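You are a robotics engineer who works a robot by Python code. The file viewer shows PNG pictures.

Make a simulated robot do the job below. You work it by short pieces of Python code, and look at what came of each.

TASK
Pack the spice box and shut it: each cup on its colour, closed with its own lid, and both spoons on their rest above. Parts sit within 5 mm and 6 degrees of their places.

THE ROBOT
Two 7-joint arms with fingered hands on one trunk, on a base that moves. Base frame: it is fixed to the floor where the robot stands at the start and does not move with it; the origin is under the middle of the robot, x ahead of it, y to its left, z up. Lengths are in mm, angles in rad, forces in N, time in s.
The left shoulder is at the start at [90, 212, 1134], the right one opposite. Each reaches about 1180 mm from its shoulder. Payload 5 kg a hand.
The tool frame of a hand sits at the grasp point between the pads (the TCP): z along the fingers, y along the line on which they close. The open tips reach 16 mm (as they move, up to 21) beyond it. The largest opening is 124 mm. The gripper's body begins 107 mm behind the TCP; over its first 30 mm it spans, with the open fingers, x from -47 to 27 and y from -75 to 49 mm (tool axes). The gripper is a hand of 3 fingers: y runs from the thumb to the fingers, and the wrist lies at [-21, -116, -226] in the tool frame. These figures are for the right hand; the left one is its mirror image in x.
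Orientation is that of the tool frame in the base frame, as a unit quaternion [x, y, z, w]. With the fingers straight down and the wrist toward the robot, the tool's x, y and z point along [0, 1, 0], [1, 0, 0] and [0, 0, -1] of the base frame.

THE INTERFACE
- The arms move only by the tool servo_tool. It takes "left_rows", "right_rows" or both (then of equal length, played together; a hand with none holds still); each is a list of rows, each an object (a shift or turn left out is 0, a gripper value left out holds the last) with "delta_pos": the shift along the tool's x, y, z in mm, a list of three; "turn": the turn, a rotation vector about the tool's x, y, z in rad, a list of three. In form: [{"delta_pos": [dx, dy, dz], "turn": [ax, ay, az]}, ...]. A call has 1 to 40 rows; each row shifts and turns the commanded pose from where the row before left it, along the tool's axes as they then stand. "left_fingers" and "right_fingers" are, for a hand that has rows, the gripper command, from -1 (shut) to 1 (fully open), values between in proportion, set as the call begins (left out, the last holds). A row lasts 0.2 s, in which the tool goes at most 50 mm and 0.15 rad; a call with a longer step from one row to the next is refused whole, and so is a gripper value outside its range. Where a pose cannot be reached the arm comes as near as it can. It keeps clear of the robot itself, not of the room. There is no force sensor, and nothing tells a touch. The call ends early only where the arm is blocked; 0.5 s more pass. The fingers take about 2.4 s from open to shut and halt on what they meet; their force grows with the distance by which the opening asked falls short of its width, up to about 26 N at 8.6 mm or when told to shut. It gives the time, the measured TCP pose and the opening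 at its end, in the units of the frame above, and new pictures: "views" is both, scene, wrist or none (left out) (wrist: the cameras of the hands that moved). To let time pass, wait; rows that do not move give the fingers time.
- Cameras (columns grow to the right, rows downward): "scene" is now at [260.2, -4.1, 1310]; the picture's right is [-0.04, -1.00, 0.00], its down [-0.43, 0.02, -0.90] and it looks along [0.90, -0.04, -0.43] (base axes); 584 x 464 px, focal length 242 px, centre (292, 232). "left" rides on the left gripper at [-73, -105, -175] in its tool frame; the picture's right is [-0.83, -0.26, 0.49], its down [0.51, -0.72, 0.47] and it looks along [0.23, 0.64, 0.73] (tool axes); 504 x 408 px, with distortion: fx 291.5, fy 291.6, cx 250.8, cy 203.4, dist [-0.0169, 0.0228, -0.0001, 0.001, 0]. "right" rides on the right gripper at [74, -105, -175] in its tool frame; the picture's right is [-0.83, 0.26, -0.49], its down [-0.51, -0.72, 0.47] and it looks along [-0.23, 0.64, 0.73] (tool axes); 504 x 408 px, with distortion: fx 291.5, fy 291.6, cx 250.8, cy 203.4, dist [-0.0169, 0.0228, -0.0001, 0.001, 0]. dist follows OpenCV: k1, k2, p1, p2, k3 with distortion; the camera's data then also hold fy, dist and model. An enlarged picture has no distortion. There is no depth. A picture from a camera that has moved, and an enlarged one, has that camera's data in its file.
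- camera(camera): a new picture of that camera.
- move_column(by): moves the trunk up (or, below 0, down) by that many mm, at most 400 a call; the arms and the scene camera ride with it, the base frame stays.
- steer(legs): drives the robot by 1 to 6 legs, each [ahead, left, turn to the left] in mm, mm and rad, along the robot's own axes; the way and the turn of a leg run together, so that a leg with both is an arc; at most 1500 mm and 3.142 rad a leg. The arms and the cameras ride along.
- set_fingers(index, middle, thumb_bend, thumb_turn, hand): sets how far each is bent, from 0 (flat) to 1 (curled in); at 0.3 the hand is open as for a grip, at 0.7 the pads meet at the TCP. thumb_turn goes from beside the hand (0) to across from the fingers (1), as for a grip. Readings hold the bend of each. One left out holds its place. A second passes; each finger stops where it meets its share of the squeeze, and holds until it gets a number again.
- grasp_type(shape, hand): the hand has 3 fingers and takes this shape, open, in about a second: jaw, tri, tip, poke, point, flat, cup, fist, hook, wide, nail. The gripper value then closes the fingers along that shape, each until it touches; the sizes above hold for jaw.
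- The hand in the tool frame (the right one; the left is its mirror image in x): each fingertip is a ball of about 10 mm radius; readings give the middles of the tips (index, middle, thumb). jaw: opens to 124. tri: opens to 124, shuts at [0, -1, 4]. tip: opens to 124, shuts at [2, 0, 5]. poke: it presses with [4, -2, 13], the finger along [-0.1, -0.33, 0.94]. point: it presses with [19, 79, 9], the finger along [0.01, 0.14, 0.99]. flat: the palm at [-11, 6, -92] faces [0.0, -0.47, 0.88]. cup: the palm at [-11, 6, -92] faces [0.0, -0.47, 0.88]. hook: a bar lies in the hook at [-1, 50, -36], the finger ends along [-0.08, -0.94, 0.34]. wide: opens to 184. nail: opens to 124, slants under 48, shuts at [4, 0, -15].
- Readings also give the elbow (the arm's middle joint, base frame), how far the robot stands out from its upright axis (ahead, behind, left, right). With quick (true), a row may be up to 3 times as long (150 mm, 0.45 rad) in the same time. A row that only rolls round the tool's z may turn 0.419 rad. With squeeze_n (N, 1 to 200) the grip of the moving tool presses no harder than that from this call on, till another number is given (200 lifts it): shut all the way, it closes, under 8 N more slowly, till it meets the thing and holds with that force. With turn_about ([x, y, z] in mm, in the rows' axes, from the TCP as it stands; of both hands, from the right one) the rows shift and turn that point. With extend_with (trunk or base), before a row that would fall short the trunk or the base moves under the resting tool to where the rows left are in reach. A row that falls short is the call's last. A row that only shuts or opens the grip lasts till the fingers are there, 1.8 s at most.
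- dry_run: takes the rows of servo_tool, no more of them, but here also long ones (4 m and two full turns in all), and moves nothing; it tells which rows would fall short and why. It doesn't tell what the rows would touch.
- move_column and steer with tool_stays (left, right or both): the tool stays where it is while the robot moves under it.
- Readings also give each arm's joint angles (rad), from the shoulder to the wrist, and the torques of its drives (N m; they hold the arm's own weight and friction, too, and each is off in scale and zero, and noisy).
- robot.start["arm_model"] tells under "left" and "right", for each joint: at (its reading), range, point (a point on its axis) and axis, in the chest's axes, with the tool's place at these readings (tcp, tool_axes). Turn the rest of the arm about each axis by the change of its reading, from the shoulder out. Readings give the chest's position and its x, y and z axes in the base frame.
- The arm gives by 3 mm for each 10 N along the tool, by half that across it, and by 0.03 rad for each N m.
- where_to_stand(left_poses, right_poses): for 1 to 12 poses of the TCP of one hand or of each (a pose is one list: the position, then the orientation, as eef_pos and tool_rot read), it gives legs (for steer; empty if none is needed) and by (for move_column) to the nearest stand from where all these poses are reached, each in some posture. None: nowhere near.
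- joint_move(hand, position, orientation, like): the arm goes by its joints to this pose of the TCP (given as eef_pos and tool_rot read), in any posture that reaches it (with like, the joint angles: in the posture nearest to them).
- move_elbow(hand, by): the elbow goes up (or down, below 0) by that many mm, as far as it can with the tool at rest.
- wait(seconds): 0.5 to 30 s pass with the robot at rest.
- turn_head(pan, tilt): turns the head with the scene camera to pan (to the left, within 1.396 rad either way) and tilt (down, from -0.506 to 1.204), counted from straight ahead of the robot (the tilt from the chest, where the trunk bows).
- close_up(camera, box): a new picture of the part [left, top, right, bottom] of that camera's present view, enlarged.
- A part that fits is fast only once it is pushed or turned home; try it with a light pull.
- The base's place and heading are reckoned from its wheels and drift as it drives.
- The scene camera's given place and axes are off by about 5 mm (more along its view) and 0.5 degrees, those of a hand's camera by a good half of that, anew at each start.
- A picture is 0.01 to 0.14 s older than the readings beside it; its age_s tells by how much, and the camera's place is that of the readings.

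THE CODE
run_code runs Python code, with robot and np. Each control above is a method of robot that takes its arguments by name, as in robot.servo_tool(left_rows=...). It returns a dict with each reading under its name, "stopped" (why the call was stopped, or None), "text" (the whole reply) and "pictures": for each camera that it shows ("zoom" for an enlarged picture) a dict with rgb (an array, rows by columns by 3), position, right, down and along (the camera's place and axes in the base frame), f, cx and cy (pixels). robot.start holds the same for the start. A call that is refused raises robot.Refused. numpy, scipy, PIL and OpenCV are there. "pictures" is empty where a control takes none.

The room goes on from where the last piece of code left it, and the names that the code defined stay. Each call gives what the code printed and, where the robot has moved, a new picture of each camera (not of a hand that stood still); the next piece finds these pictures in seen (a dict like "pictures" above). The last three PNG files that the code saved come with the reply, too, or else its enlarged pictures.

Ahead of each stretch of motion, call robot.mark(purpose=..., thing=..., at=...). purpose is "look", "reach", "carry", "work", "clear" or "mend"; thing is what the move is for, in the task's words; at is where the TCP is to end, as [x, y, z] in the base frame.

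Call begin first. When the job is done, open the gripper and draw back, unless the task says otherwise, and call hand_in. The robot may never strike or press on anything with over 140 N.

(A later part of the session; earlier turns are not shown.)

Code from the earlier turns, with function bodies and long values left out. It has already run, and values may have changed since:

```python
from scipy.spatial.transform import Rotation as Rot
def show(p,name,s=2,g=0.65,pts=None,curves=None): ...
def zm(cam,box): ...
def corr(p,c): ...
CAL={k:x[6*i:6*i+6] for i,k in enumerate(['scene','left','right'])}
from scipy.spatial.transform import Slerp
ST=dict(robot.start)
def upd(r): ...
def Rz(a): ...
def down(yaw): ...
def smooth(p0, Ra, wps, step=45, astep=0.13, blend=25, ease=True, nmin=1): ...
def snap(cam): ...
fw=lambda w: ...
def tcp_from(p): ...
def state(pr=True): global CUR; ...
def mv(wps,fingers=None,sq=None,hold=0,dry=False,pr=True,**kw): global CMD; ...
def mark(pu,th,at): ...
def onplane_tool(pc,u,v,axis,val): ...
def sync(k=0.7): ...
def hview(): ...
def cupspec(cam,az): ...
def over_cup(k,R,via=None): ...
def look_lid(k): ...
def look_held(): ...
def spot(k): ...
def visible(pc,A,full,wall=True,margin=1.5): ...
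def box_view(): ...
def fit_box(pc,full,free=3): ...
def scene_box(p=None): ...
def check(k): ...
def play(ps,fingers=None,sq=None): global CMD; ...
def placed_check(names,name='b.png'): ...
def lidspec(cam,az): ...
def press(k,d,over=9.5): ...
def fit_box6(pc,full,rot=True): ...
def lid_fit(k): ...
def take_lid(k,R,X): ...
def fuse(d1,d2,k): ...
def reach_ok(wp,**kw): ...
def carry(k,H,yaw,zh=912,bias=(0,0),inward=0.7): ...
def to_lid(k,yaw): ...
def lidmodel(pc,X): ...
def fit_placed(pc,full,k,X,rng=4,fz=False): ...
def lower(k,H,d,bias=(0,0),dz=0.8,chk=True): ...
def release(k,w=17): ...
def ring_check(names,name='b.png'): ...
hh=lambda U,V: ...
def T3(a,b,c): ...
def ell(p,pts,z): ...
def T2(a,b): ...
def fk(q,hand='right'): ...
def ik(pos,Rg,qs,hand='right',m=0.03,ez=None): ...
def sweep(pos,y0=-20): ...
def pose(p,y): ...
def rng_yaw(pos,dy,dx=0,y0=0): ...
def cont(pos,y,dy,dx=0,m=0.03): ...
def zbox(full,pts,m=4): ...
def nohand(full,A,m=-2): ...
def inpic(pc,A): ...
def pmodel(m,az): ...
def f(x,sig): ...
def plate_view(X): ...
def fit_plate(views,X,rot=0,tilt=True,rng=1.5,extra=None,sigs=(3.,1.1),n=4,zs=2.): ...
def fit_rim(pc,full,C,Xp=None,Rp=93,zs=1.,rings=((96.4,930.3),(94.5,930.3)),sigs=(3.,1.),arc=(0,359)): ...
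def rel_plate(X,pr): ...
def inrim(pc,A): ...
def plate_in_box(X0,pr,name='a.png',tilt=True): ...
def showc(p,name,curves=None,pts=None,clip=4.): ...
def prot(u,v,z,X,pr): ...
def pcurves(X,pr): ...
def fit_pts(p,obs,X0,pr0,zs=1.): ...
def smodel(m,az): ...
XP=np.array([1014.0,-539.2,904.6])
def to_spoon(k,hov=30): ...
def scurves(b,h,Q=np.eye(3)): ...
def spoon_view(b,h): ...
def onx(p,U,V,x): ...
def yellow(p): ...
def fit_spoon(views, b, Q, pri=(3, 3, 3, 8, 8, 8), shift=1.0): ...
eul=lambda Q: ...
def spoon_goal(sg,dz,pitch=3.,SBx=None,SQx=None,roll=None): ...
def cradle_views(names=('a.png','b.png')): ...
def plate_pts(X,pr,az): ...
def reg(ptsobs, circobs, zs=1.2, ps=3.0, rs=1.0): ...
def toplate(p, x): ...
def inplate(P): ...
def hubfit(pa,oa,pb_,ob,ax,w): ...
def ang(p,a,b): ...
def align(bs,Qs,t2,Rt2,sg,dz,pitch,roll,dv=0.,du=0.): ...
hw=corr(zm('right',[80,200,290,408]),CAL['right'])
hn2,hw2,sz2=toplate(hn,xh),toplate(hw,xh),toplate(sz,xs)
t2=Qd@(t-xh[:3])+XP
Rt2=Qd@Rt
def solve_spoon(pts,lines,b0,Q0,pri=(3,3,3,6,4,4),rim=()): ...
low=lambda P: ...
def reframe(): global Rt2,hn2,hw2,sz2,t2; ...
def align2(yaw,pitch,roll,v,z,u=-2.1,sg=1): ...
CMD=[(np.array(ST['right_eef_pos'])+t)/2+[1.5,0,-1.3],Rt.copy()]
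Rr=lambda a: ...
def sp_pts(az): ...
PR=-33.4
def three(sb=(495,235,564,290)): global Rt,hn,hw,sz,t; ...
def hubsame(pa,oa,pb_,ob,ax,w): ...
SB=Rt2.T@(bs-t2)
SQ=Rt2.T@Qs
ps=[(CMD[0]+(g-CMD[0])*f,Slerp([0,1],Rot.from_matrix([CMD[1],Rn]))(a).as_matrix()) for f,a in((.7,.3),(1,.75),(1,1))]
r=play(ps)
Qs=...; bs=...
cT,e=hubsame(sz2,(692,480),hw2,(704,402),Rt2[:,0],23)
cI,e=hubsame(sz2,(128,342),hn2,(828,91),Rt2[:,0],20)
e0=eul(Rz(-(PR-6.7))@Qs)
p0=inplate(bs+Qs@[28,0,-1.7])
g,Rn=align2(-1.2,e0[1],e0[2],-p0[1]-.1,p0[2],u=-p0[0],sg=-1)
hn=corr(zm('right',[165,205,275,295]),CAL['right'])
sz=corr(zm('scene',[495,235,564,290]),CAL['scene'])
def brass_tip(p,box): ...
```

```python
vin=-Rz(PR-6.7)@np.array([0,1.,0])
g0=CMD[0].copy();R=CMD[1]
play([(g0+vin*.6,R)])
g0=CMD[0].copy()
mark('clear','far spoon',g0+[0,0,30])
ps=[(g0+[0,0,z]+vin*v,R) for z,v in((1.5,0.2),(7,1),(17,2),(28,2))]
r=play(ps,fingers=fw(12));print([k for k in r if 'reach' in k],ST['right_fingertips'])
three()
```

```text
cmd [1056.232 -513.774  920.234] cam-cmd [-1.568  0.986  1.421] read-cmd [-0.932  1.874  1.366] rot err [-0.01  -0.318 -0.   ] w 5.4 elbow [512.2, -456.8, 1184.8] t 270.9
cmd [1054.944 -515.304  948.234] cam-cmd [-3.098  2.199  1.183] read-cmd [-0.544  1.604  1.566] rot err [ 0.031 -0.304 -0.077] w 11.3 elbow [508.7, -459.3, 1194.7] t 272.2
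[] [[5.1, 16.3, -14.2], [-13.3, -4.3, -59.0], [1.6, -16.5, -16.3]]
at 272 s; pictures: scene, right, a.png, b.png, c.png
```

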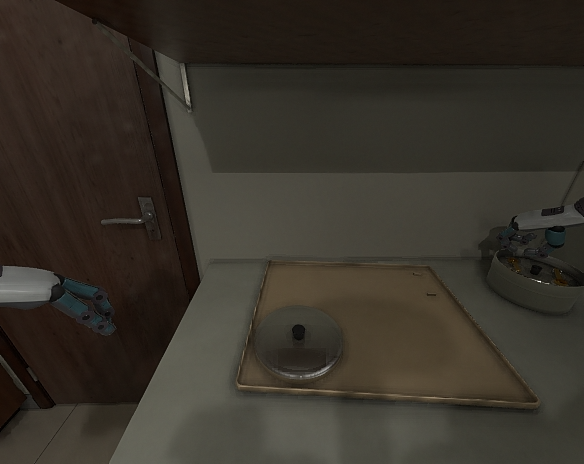

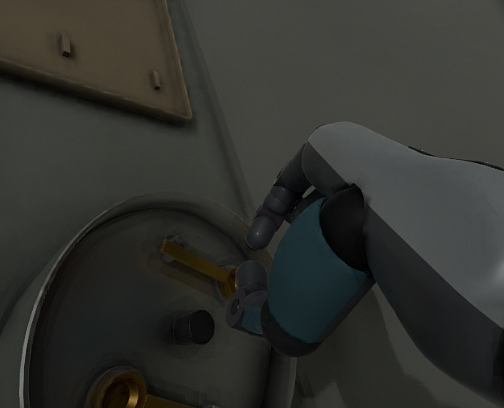

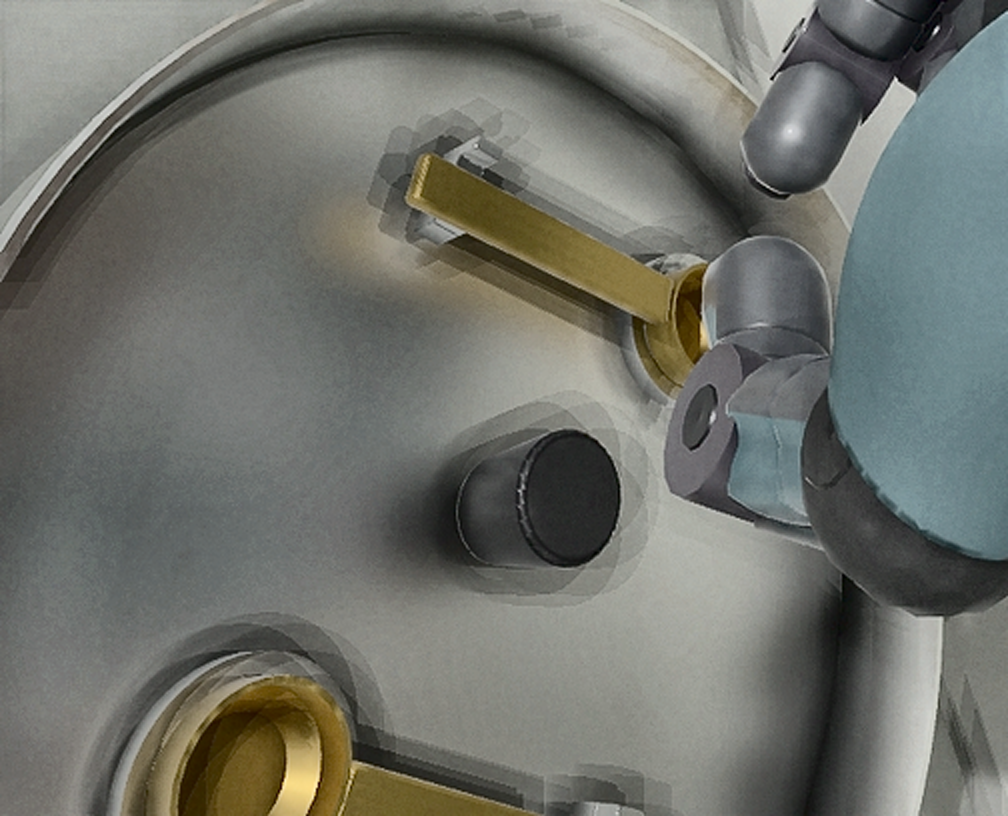

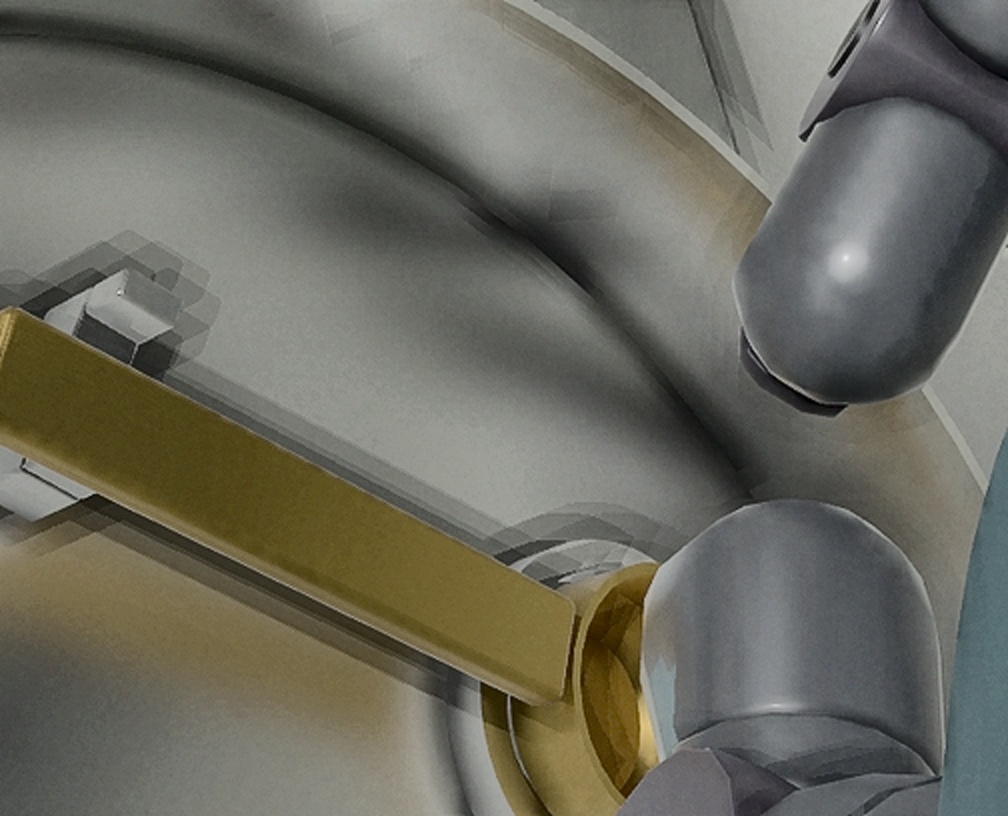

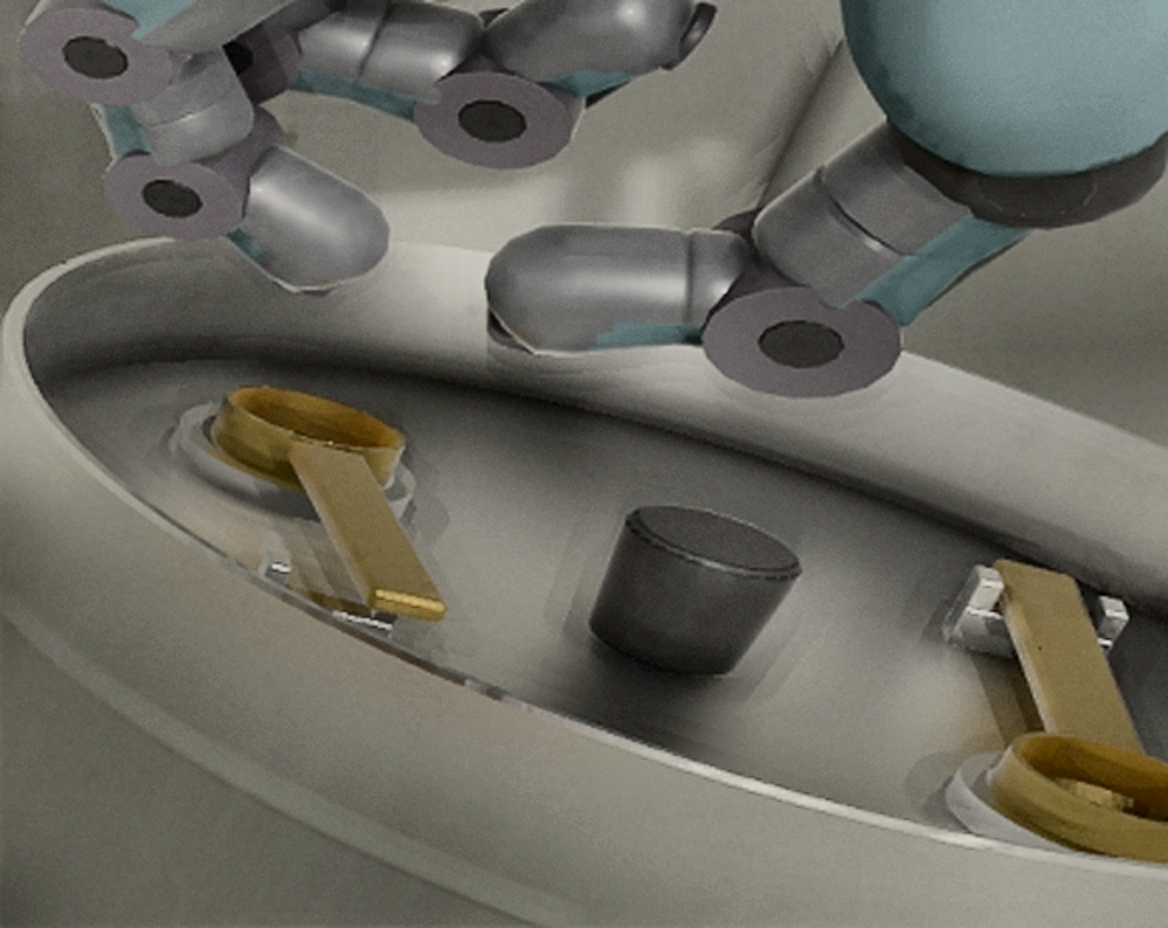

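```python
xh=reg([(hn,(-32.1,55.5,11),(147,292)),(hn,(-29.1,39.2,0),(35,522)),(hw,(-35.1,39.2,0),(413,232)),(hw,(0,0,21.2),(569,498))],
  [(hw,(-30.1,-48,5),16.5,[(265,653),(320,674),(352,740),(165,708),(116,785)]),(hn,(30.1,48,5),16.5,[(597,540),(540,552),(481,700),(495,790)])])
xs=reg([(sz,(0,0,21.2),(713,542)),(sz,(-32.1,55.5,11),(277,558)),(sz,(32.1,-40.5,11),(987,573)),(sz,(32.1,-55.5,11),(1109,604))],
  [(sz,(30.1,48,5),16.5,[(181,415),(197,452),(257,480),(317,493)])])
reframe()
bs,Qs=solve_spoon([(sz2,(0,0,0),(313,419)),(sz2,(75.3,0,-2),(409,604)),(hw2,(75.3,-4.7,-1.),(428,154)),(hw2,(75.3,4.7,-3),(406,201)),(hn2,(12.8,-4.7,-1.),(574,603)),(hn2,(12.8,4.7,-3),(540,705))],
  [],prot(30.1,48,10.5,XP,PR),Rot.from_euler('ZYX',[PR-6.7+185,-4,0],degrees=True).as_matrix(),pri=(3,3,3,8,6,6),rim=[(sz2,q) for q in((223,400),(404,440),(270,386),(350,403),(370,450),(270,428))])
print([np.round(inplate(bs+Qs@[s_,5,-1.7]),1) for s_ in(40,48,62.2)])
```

```text
plate [1011.514 -540.643  906.55   -33.543] [-0.3  0.8  0.1  0.1  0.1 -0.1  0.1 -0.2 -0.1 -0.   0.1 -0.5  0.1 -0.2 -0.  -0.1  0.4]
plate [1014.066 -537.142  904.812  -32.248] [ 0.1 -1.1 -0.1  1.5 -0.5  0.7 -0.3  0.5 -0.6  0.7  0.7 -0.3]
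res [-0.2 -0.5  0.2  0.3 -0.  -0.4  0.2  0.1 -0.4  0.2 -0.1  0.4  0.1  0.2  0.1  0.3  0.2  0.1]
bowl [30.134 47.236 12.129] pinch [ 2.143 44.733 11.973] notch [-31.816  41.745  14.703] eul [-174.971   -4.579    0.944]
[array([-9.3, 38.7, 13.7]), array([-17.2,  38. ,  14.3]), array([-31.3,  36.8,  15.5])]
at 272 s; pictures: none, as the robot has not moved
```

```python
import inspect
state()
three()
full=corr(CUR,CAL['right'])
show(full,'a.png')
print(ST)
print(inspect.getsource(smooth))
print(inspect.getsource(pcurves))
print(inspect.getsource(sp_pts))
```

```text
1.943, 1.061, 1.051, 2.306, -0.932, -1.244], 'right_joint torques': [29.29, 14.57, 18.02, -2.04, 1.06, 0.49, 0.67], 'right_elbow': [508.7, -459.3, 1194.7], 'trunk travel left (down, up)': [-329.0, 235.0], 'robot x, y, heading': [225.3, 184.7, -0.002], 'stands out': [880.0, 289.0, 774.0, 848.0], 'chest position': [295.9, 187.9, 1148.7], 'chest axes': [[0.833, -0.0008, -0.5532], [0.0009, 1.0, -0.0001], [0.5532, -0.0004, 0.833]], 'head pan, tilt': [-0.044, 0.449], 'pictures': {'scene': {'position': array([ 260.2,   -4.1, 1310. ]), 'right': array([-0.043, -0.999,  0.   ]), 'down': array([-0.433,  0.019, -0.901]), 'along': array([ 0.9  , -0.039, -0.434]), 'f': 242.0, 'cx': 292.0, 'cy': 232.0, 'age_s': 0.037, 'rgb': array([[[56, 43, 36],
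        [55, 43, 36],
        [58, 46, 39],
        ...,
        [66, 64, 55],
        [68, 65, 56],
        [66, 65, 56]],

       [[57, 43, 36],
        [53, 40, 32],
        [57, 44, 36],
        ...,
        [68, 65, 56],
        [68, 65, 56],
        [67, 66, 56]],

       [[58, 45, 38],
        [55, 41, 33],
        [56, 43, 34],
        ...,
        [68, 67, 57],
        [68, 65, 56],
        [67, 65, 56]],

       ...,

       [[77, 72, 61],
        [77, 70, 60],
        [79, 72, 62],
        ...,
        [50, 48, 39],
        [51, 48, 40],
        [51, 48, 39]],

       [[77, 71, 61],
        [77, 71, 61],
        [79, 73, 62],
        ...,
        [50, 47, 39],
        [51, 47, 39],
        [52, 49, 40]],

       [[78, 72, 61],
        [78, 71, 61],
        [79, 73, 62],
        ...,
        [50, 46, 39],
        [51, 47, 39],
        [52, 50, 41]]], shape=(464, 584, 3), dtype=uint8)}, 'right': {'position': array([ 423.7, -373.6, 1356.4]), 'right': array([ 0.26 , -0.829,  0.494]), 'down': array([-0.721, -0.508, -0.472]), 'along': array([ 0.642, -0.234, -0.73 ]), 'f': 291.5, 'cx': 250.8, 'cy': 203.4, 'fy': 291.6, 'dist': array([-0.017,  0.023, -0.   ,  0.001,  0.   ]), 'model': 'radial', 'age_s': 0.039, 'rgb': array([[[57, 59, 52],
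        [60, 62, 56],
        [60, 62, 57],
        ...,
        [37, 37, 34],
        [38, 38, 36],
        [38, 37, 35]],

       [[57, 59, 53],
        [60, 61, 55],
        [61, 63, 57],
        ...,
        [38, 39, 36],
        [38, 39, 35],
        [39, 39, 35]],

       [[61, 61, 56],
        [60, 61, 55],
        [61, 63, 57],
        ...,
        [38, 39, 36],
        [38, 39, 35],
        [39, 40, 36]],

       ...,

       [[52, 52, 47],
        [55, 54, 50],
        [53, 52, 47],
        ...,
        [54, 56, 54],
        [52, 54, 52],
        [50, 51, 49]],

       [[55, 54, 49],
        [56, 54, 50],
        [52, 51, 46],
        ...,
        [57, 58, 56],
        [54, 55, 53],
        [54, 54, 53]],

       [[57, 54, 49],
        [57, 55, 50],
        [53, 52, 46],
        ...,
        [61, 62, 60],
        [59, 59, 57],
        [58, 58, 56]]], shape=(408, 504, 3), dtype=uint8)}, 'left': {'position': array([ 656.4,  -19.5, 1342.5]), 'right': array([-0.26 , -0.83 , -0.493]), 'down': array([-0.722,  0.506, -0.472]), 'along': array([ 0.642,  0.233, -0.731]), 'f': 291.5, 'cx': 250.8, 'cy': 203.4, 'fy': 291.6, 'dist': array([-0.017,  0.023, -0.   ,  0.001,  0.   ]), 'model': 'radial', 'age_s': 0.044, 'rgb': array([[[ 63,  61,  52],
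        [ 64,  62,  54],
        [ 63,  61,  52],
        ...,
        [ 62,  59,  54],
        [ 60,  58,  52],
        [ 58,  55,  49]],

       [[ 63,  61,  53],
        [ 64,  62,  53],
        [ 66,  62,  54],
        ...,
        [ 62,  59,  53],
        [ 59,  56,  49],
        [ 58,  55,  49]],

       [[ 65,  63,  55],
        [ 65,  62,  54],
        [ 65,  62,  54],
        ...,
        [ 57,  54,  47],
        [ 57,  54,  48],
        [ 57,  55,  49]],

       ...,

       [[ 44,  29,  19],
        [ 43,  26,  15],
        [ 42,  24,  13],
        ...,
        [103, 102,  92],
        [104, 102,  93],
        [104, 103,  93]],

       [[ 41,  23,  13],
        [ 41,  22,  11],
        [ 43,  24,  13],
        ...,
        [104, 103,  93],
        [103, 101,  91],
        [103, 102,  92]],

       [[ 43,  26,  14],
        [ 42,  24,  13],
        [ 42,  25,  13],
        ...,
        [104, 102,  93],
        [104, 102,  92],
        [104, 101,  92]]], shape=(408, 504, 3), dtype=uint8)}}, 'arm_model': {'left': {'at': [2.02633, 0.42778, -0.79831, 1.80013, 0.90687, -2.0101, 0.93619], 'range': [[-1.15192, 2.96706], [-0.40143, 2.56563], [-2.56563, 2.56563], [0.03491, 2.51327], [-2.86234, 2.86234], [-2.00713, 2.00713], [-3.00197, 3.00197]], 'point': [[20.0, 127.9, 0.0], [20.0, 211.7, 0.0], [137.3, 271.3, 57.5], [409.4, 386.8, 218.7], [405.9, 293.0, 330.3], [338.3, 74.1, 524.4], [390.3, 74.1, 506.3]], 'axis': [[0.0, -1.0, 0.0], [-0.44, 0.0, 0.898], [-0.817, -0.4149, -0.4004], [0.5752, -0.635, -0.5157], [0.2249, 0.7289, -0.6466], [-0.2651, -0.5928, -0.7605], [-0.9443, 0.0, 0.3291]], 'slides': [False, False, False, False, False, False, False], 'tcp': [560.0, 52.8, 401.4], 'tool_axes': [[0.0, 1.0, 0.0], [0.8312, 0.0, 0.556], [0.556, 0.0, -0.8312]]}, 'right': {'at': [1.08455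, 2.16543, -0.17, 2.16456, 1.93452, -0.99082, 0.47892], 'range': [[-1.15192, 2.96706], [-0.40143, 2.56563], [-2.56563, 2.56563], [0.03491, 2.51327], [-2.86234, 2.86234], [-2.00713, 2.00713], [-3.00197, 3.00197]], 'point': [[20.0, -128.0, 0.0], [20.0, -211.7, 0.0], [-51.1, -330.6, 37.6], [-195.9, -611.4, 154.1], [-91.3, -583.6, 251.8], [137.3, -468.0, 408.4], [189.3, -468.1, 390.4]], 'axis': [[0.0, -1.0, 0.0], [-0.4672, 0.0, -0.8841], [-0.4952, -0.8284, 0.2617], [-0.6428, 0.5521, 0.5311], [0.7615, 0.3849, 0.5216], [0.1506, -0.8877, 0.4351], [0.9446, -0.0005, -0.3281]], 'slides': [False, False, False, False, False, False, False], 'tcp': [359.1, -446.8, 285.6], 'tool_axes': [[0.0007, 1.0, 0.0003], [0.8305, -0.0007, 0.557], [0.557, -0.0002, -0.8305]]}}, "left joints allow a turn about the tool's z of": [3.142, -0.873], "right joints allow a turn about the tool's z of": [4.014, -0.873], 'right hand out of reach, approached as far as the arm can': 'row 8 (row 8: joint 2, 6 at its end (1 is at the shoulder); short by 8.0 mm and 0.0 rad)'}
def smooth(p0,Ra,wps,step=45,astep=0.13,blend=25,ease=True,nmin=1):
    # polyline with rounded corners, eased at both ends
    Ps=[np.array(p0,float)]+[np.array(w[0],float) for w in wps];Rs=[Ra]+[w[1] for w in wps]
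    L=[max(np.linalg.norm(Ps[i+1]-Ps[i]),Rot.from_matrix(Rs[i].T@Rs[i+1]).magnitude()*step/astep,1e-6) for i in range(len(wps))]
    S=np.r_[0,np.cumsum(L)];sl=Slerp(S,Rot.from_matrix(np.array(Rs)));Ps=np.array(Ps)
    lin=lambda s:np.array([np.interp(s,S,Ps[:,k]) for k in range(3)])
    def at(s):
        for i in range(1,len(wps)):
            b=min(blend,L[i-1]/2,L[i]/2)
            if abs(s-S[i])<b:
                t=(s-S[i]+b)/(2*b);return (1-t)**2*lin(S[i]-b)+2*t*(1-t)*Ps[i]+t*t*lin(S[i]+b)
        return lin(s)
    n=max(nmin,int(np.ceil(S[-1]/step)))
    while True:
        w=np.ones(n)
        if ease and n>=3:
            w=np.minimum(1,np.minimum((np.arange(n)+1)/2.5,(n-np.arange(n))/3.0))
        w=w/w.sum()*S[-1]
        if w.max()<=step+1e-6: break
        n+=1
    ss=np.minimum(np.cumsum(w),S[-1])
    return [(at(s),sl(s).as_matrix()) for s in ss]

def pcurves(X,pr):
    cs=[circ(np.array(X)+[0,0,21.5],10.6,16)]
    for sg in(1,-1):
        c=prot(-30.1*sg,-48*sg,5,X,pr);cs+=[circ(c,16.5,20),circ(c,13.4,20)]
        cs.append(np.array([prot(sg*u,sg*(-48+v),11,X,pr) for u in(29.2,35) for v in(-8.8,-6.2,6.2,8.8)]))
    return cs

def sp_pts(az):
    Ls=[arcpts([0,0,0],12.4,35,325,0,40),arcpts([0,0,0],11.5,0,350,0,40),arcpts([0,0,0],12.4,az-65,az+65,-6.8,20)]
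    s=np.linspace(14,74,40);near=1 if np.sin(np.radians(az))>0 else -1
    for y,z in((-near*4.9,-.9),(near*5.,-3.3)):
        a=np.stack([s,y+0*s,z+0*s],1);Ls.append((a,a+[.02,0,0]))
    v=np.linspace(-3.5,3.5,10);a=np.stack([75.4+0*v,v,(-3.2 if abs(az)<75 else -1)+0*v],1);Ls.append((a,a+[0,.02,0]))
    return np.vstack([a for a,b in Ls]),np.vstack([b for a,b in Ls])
at 272 s; pictures: b.png, c.png, a.png
```

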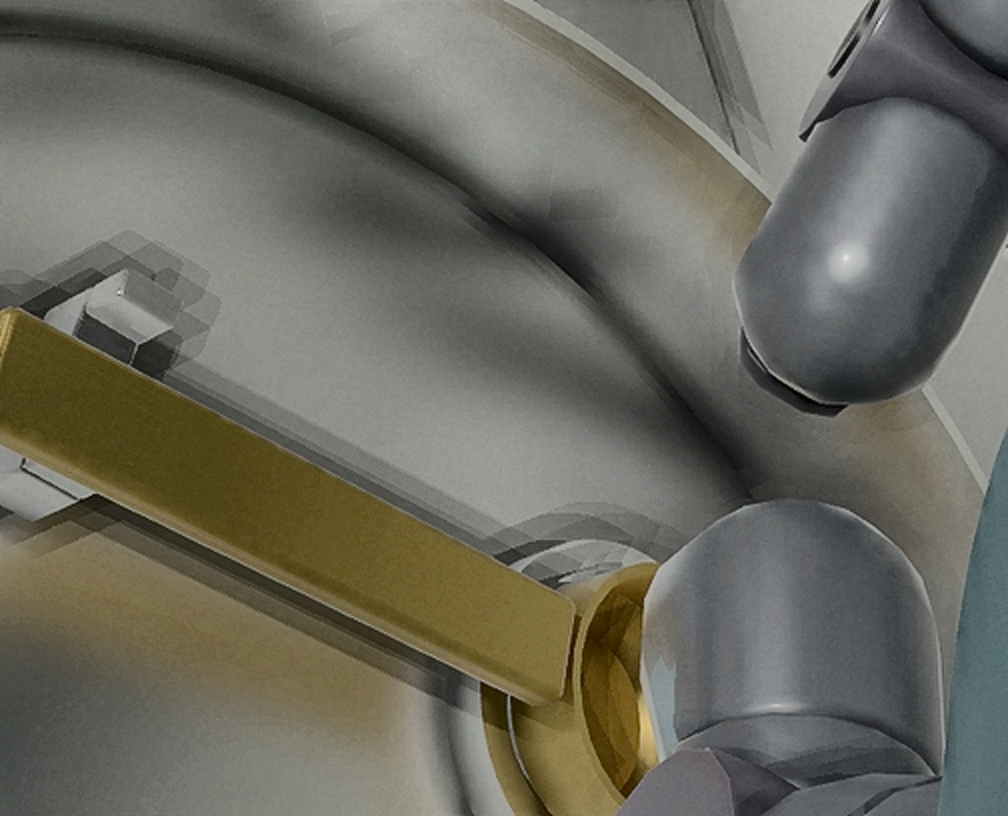

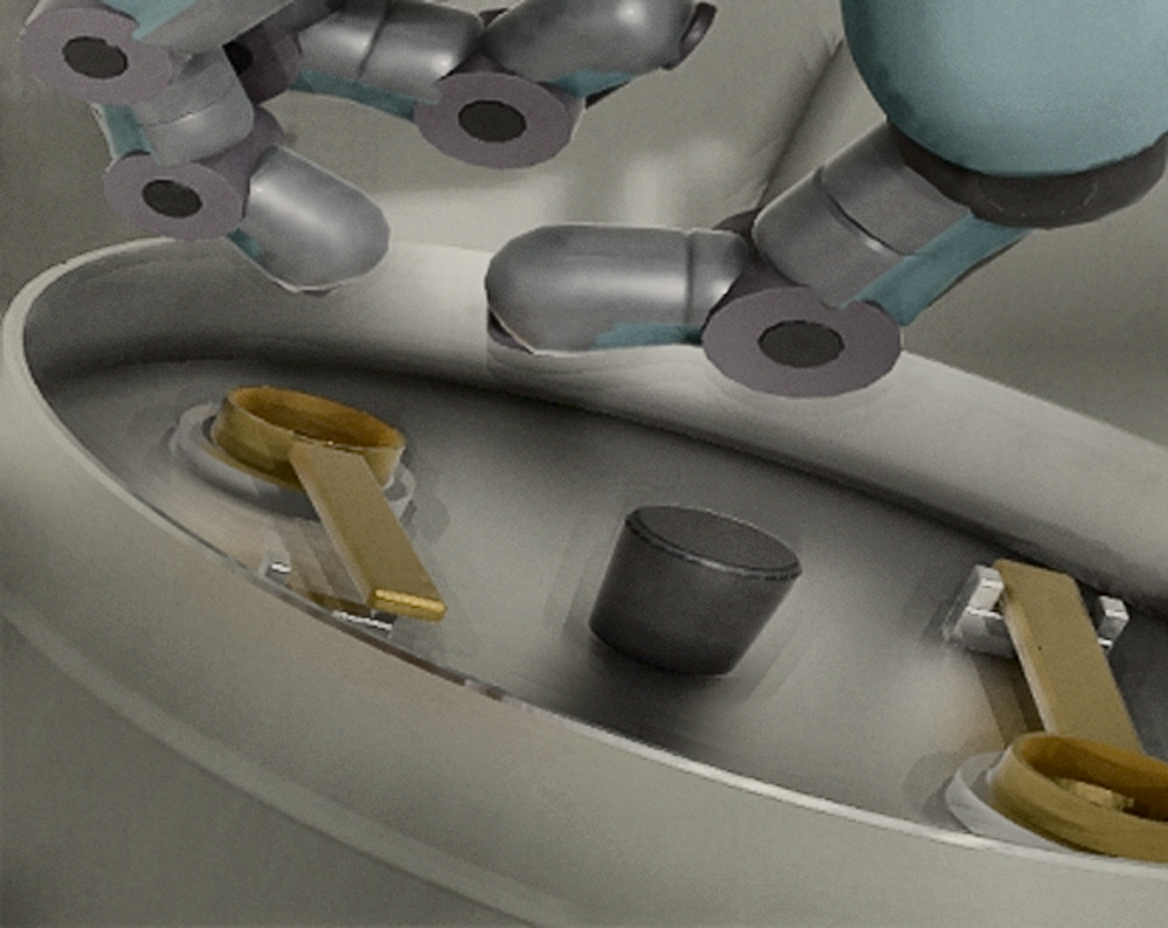

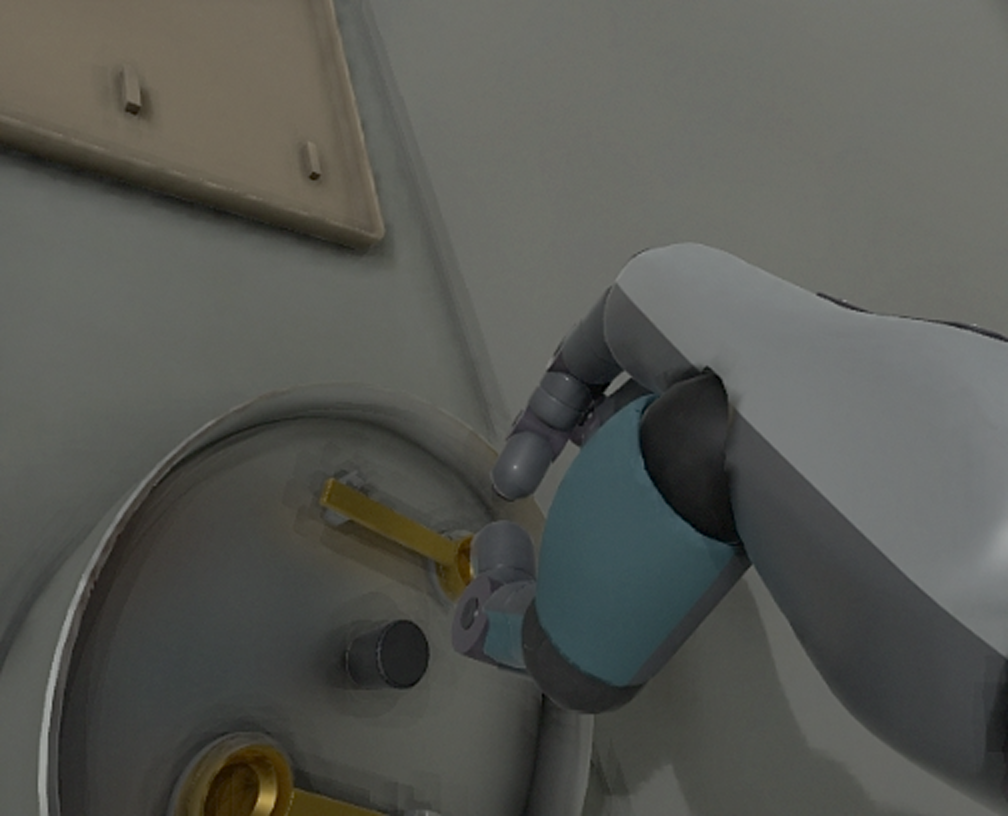

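```python
TH=np.array([0,-72,2.])
def thumb_pose(u,v,z,yaw):
    R=down(yaw);return prot(u,v,z,XP,PR)-R@TH,R
for yaw in (50,45,40):
    wp=[thumb_pose(-18,23.5,62,yaw),thumb_pose(-18,23.5,13,yaw),thumb_pose(-18,35,13,yaw)]
    print(yaw,wp[0][0],wp[-1][0],reach_ok(wp))
print({k:v for k,v in ST.items() if k.startswith('right') and 'pictures' not in k})
```

```text
50 [1061.649 -454.475  968.6  ] [1069.056 -445.678  919.6  ] True
45 [1066.28  -458.718  968.6  ] [1073.687 -449.922  919.6  ] True
40 [1070.524 -463.349  968.6  ] [1077.931 -454.553  919.6  ] True
{'right_eef_pos': [1054.4, -513.7, 949.8], 'right_tool_rot': [0.389, 0.911, -0.024, 0.131], 'right_width': 11.3, 'right_shape': 'nail', 'right_bend': [0.73, 0.94, 0.5, 1.0], 'right_fingertips': [[5.1, 16.3, -14.2], [-13.3, -4.3, -59.0], [1.6, -16.5, -16.3]], 'right_joint angles': [-0.621, 1.943, 1.061, 1.051, 2.306, -0.932, -1.244], 'right_joint torques': [29.29, 14.57, 18.02, -2.04, 1.06, 0.49, 0.67], 'right_elbow': [508.7, -459.3, 1194.7], "right joints allow a turn about the tool's z of": [4.014, -0.873], 'right hand out of reach, approached as far as the arm can': 'row 8 (row 8: joint 2, 6 at its end (1 is at the shoulder); short by 8.0 mm and 0.0 rad)'}
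at 272 s; pictures: scene
```

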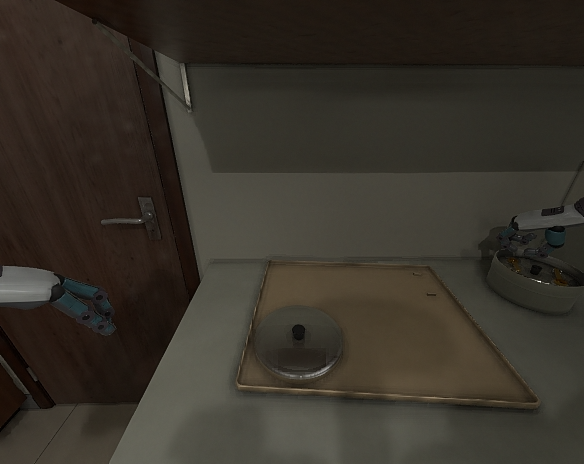

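```python
P1,Rn=thumb_pose(-18,23.5,66,50)
mark('mend','second spoon',thumb_pose(-18,23.5,13,50)[0])
mv([(CMD[0]+[1,8,20],CMD[1]),(P1,Rn)],step=30,blend=15)
r=upd(robot.grasp_type(shape='jaw',hand='right'))
print(r['right_width'],r['right_fingertips'])
state()
full=corr(CUR,CAL['right']);t,Rt=tcp_from(CUR)
show(full,'a.png',curves=pcurves(XP,PR))
hw=corr(zm('right',[110,240,320,408]),CAL['right']);showc(hw,'b.png',clip=2.5,curves=pcurves(XP,PR))
sz=corr(zm('scene',[470,220,584,310]),CAL['scene']);showc(sz,'c.png',clip=2.)
```

```text
cmd [1061.649 -454.475  972.6  ] cam-cmd [-2.467  1.385  0.762] read-cmd [-1.349  1.275  0.3  ] rot err [ 0.048 -0.091  0.133] w 11.6 elbow [585.3, -415.5, 1208.3] t 273.6
112.1 [[7.9, 68.9, 3.6], [-16.1, 63.2, 4.1], [1.1, -70.3, 2.9]]
cmd [1061.649 -454.475  972.6  ] cam-cmd [-1.934  2.667  0.163] read-cmd [-0.849  1.775  0.3  ] rot err [0.134 0.071 0.095] w 112.1 elbow [585.3, -415.5, 1208.3] t 274.5
at 275 s; pictures: scene, right, a.png, b.png, c.png
```

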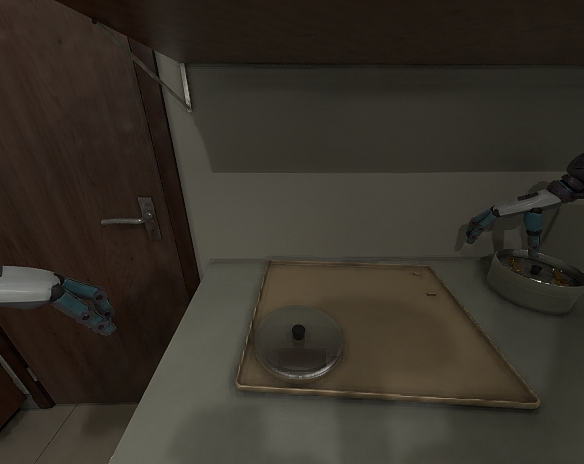

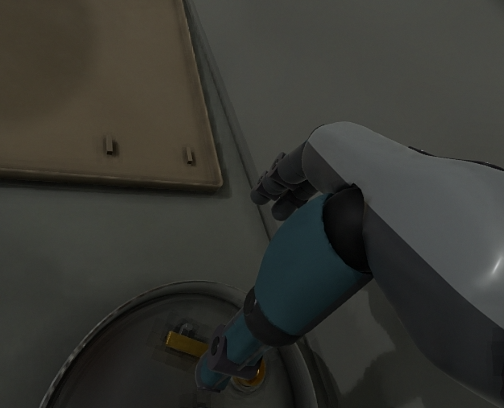

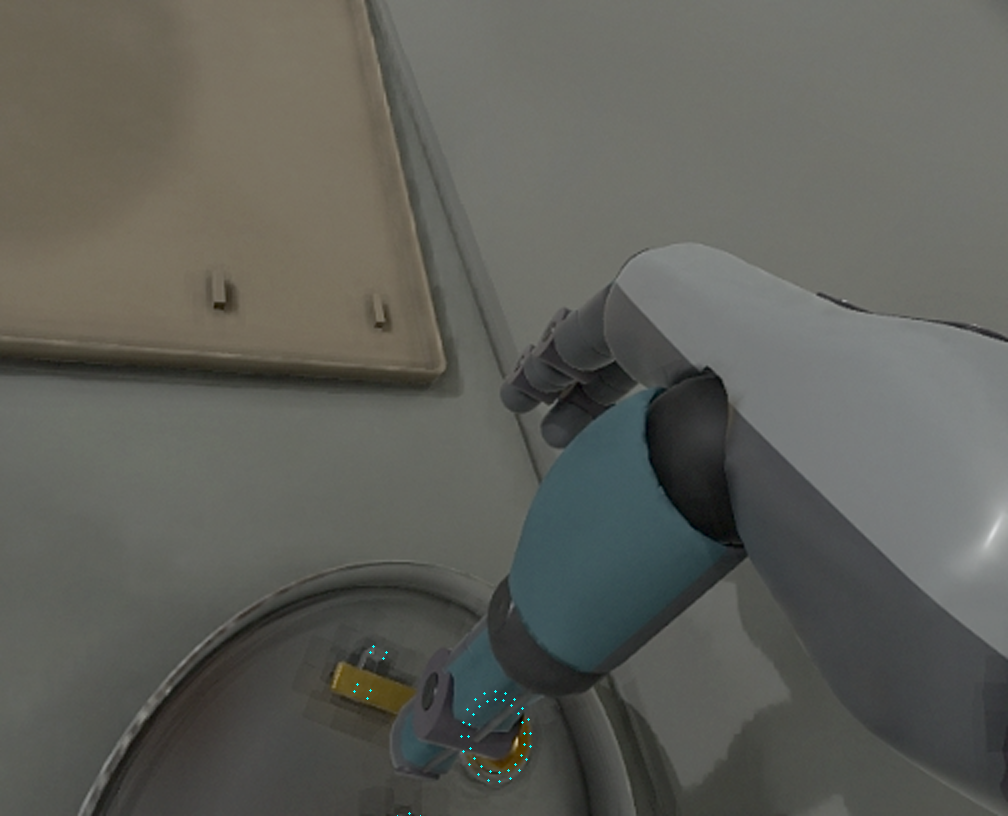

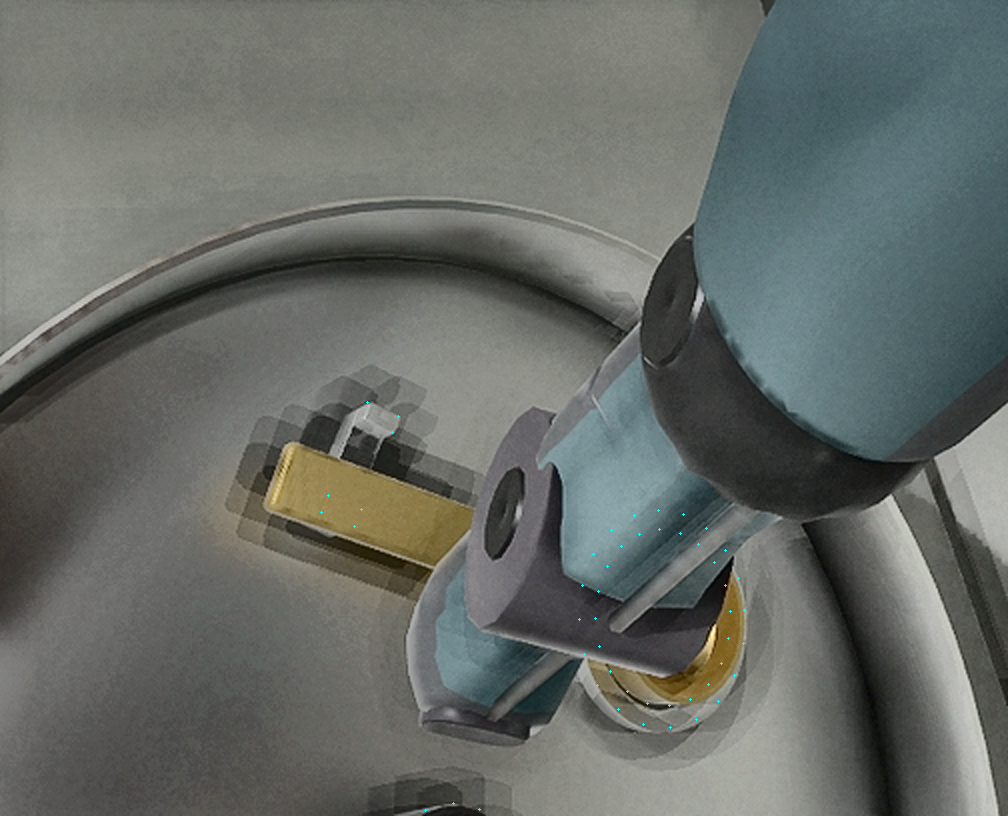

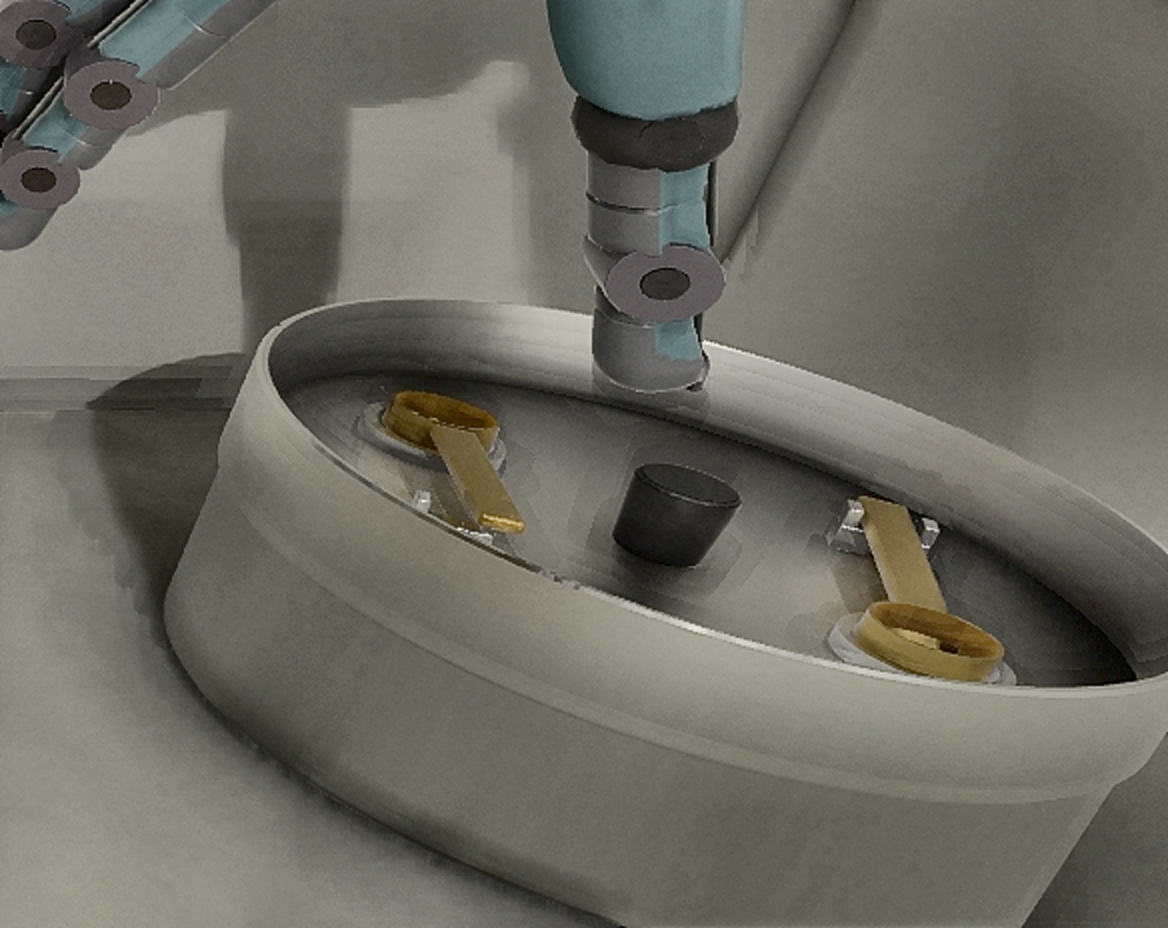

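```python
mv([thumb_pose(-15.5,23.5,30,50),thumb_pose(-15.5,23.5,14.5,50),thumb_pose(-15.5,26.5,14.5,50)],fingers=1,step=15,blend=4)
print(ST['right_fingertips'])
def two():
    global full,t,Rt,hw,sz
    full=corr(CUR,CAL['right']);t,Rt=tcp_from(CUR)
    print('thumb in plate',inplate(t+Rt@np.array(ST['right_fingertips'][2])))
    hw=corr(zm('right',[120,280,280,408]),CAL['right']);showc(hw,'b.png',clip=2.5,curves=pcurves(XP,PR))
    sz=corr(zm('scene',[495,235,564,290]),CAL['scene']);showc(sz,'c.png',clip=2.)
two()
```

```text
cmd [1065.494 -453.79   921.1  ] cam-cmd [-1.446  1.199  0.291] read-cmd [-1.694  1.39   0.9  ] rot err [ 0.08  -0.093  0.037] w 117.0 elbow [590.1, -412.8, 1187.9] t 276.4
[[8.9, 71.0, 3.5], [-15.5, 70.8, 4.3], [-0.1, -71.7, 1.9]]
thumb in plate [-17.232  26.79   14.74 ]
at 277 s; pictures: scene, right, b.png, c.png
```

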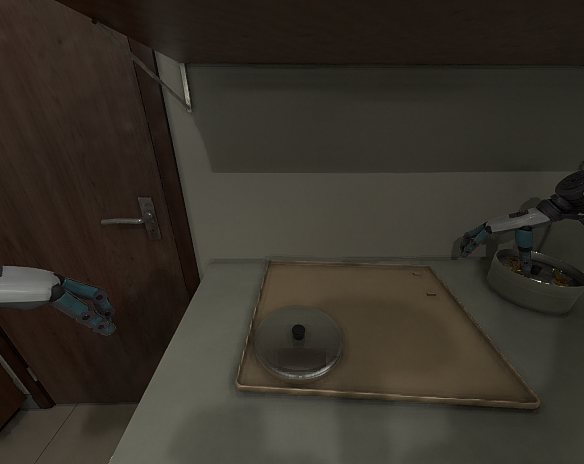

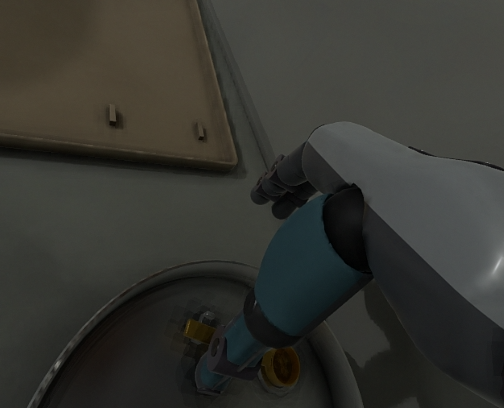

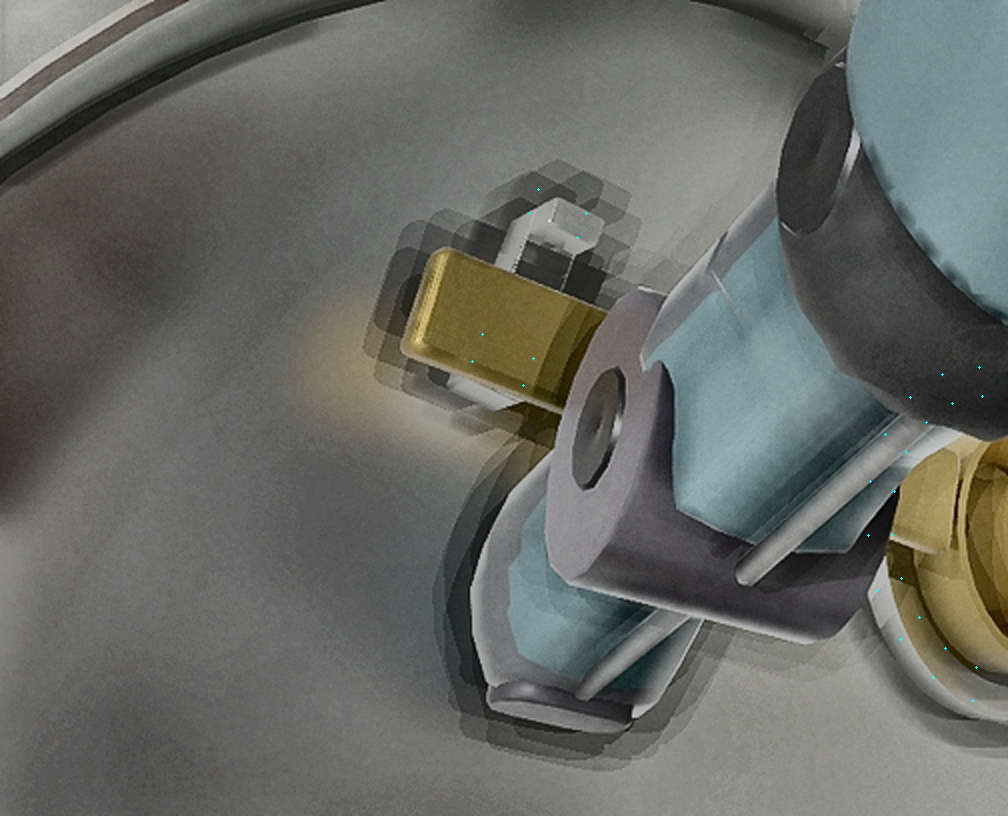

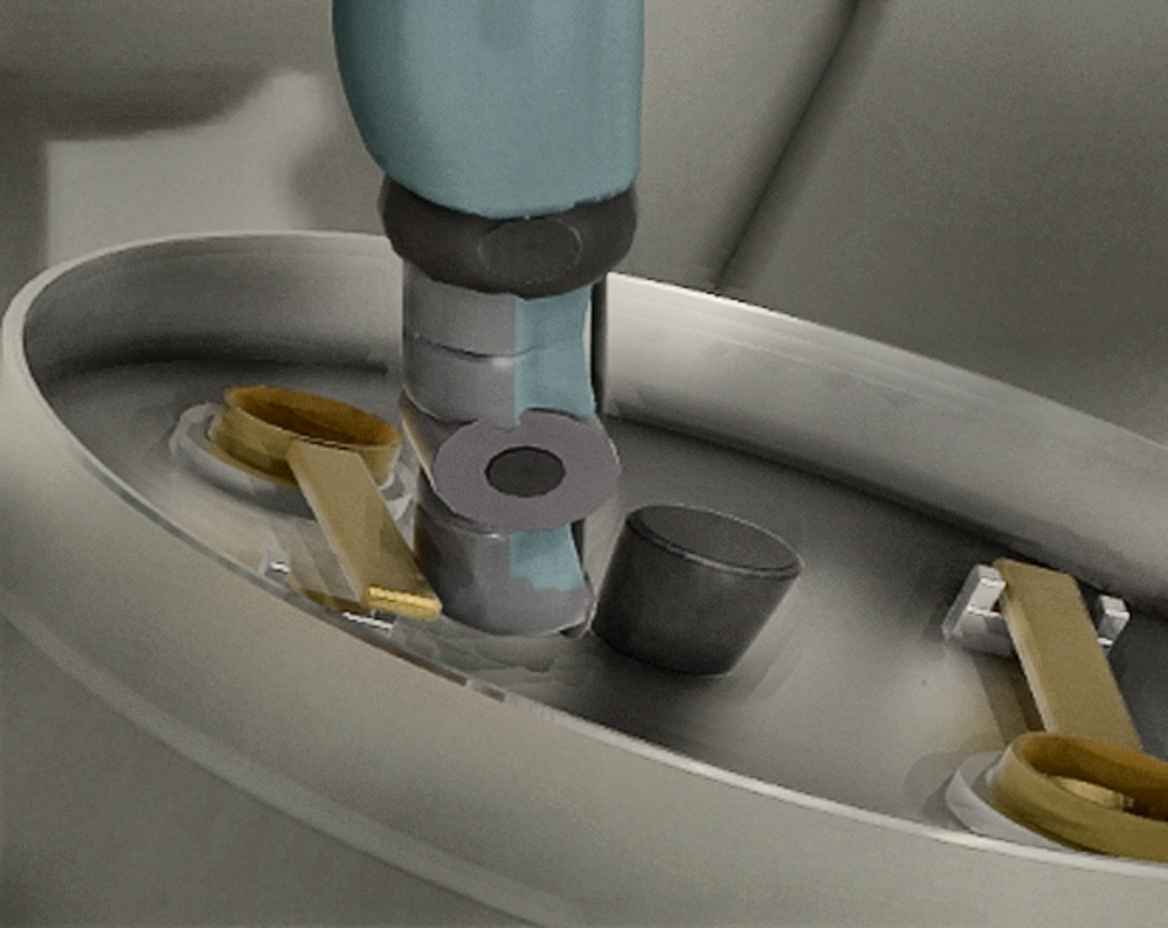

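```python
mark('mend','second spoon',thumb_pose(-15.5,30.8,14.2,50)[0])
play([thumb_pose(-15.5,v,14.2,50) for v in (27.6,28.7,29.8,30.8)])
two()
```

```text
cmd [1068.263 -450.501  920.8  ] cam-cmd [-0.726  2.024  0.108] read-cmd [-1.863  0.901  1.3  ] rot err [0.097 0.047 0.158] w 117.0 elbow [591.9, -411.4, 1188.9] t 278.6
thumb in plate [-17.066  32.183  14.352]
at 280 s; pictures: scene, right, b.png, c.png
```

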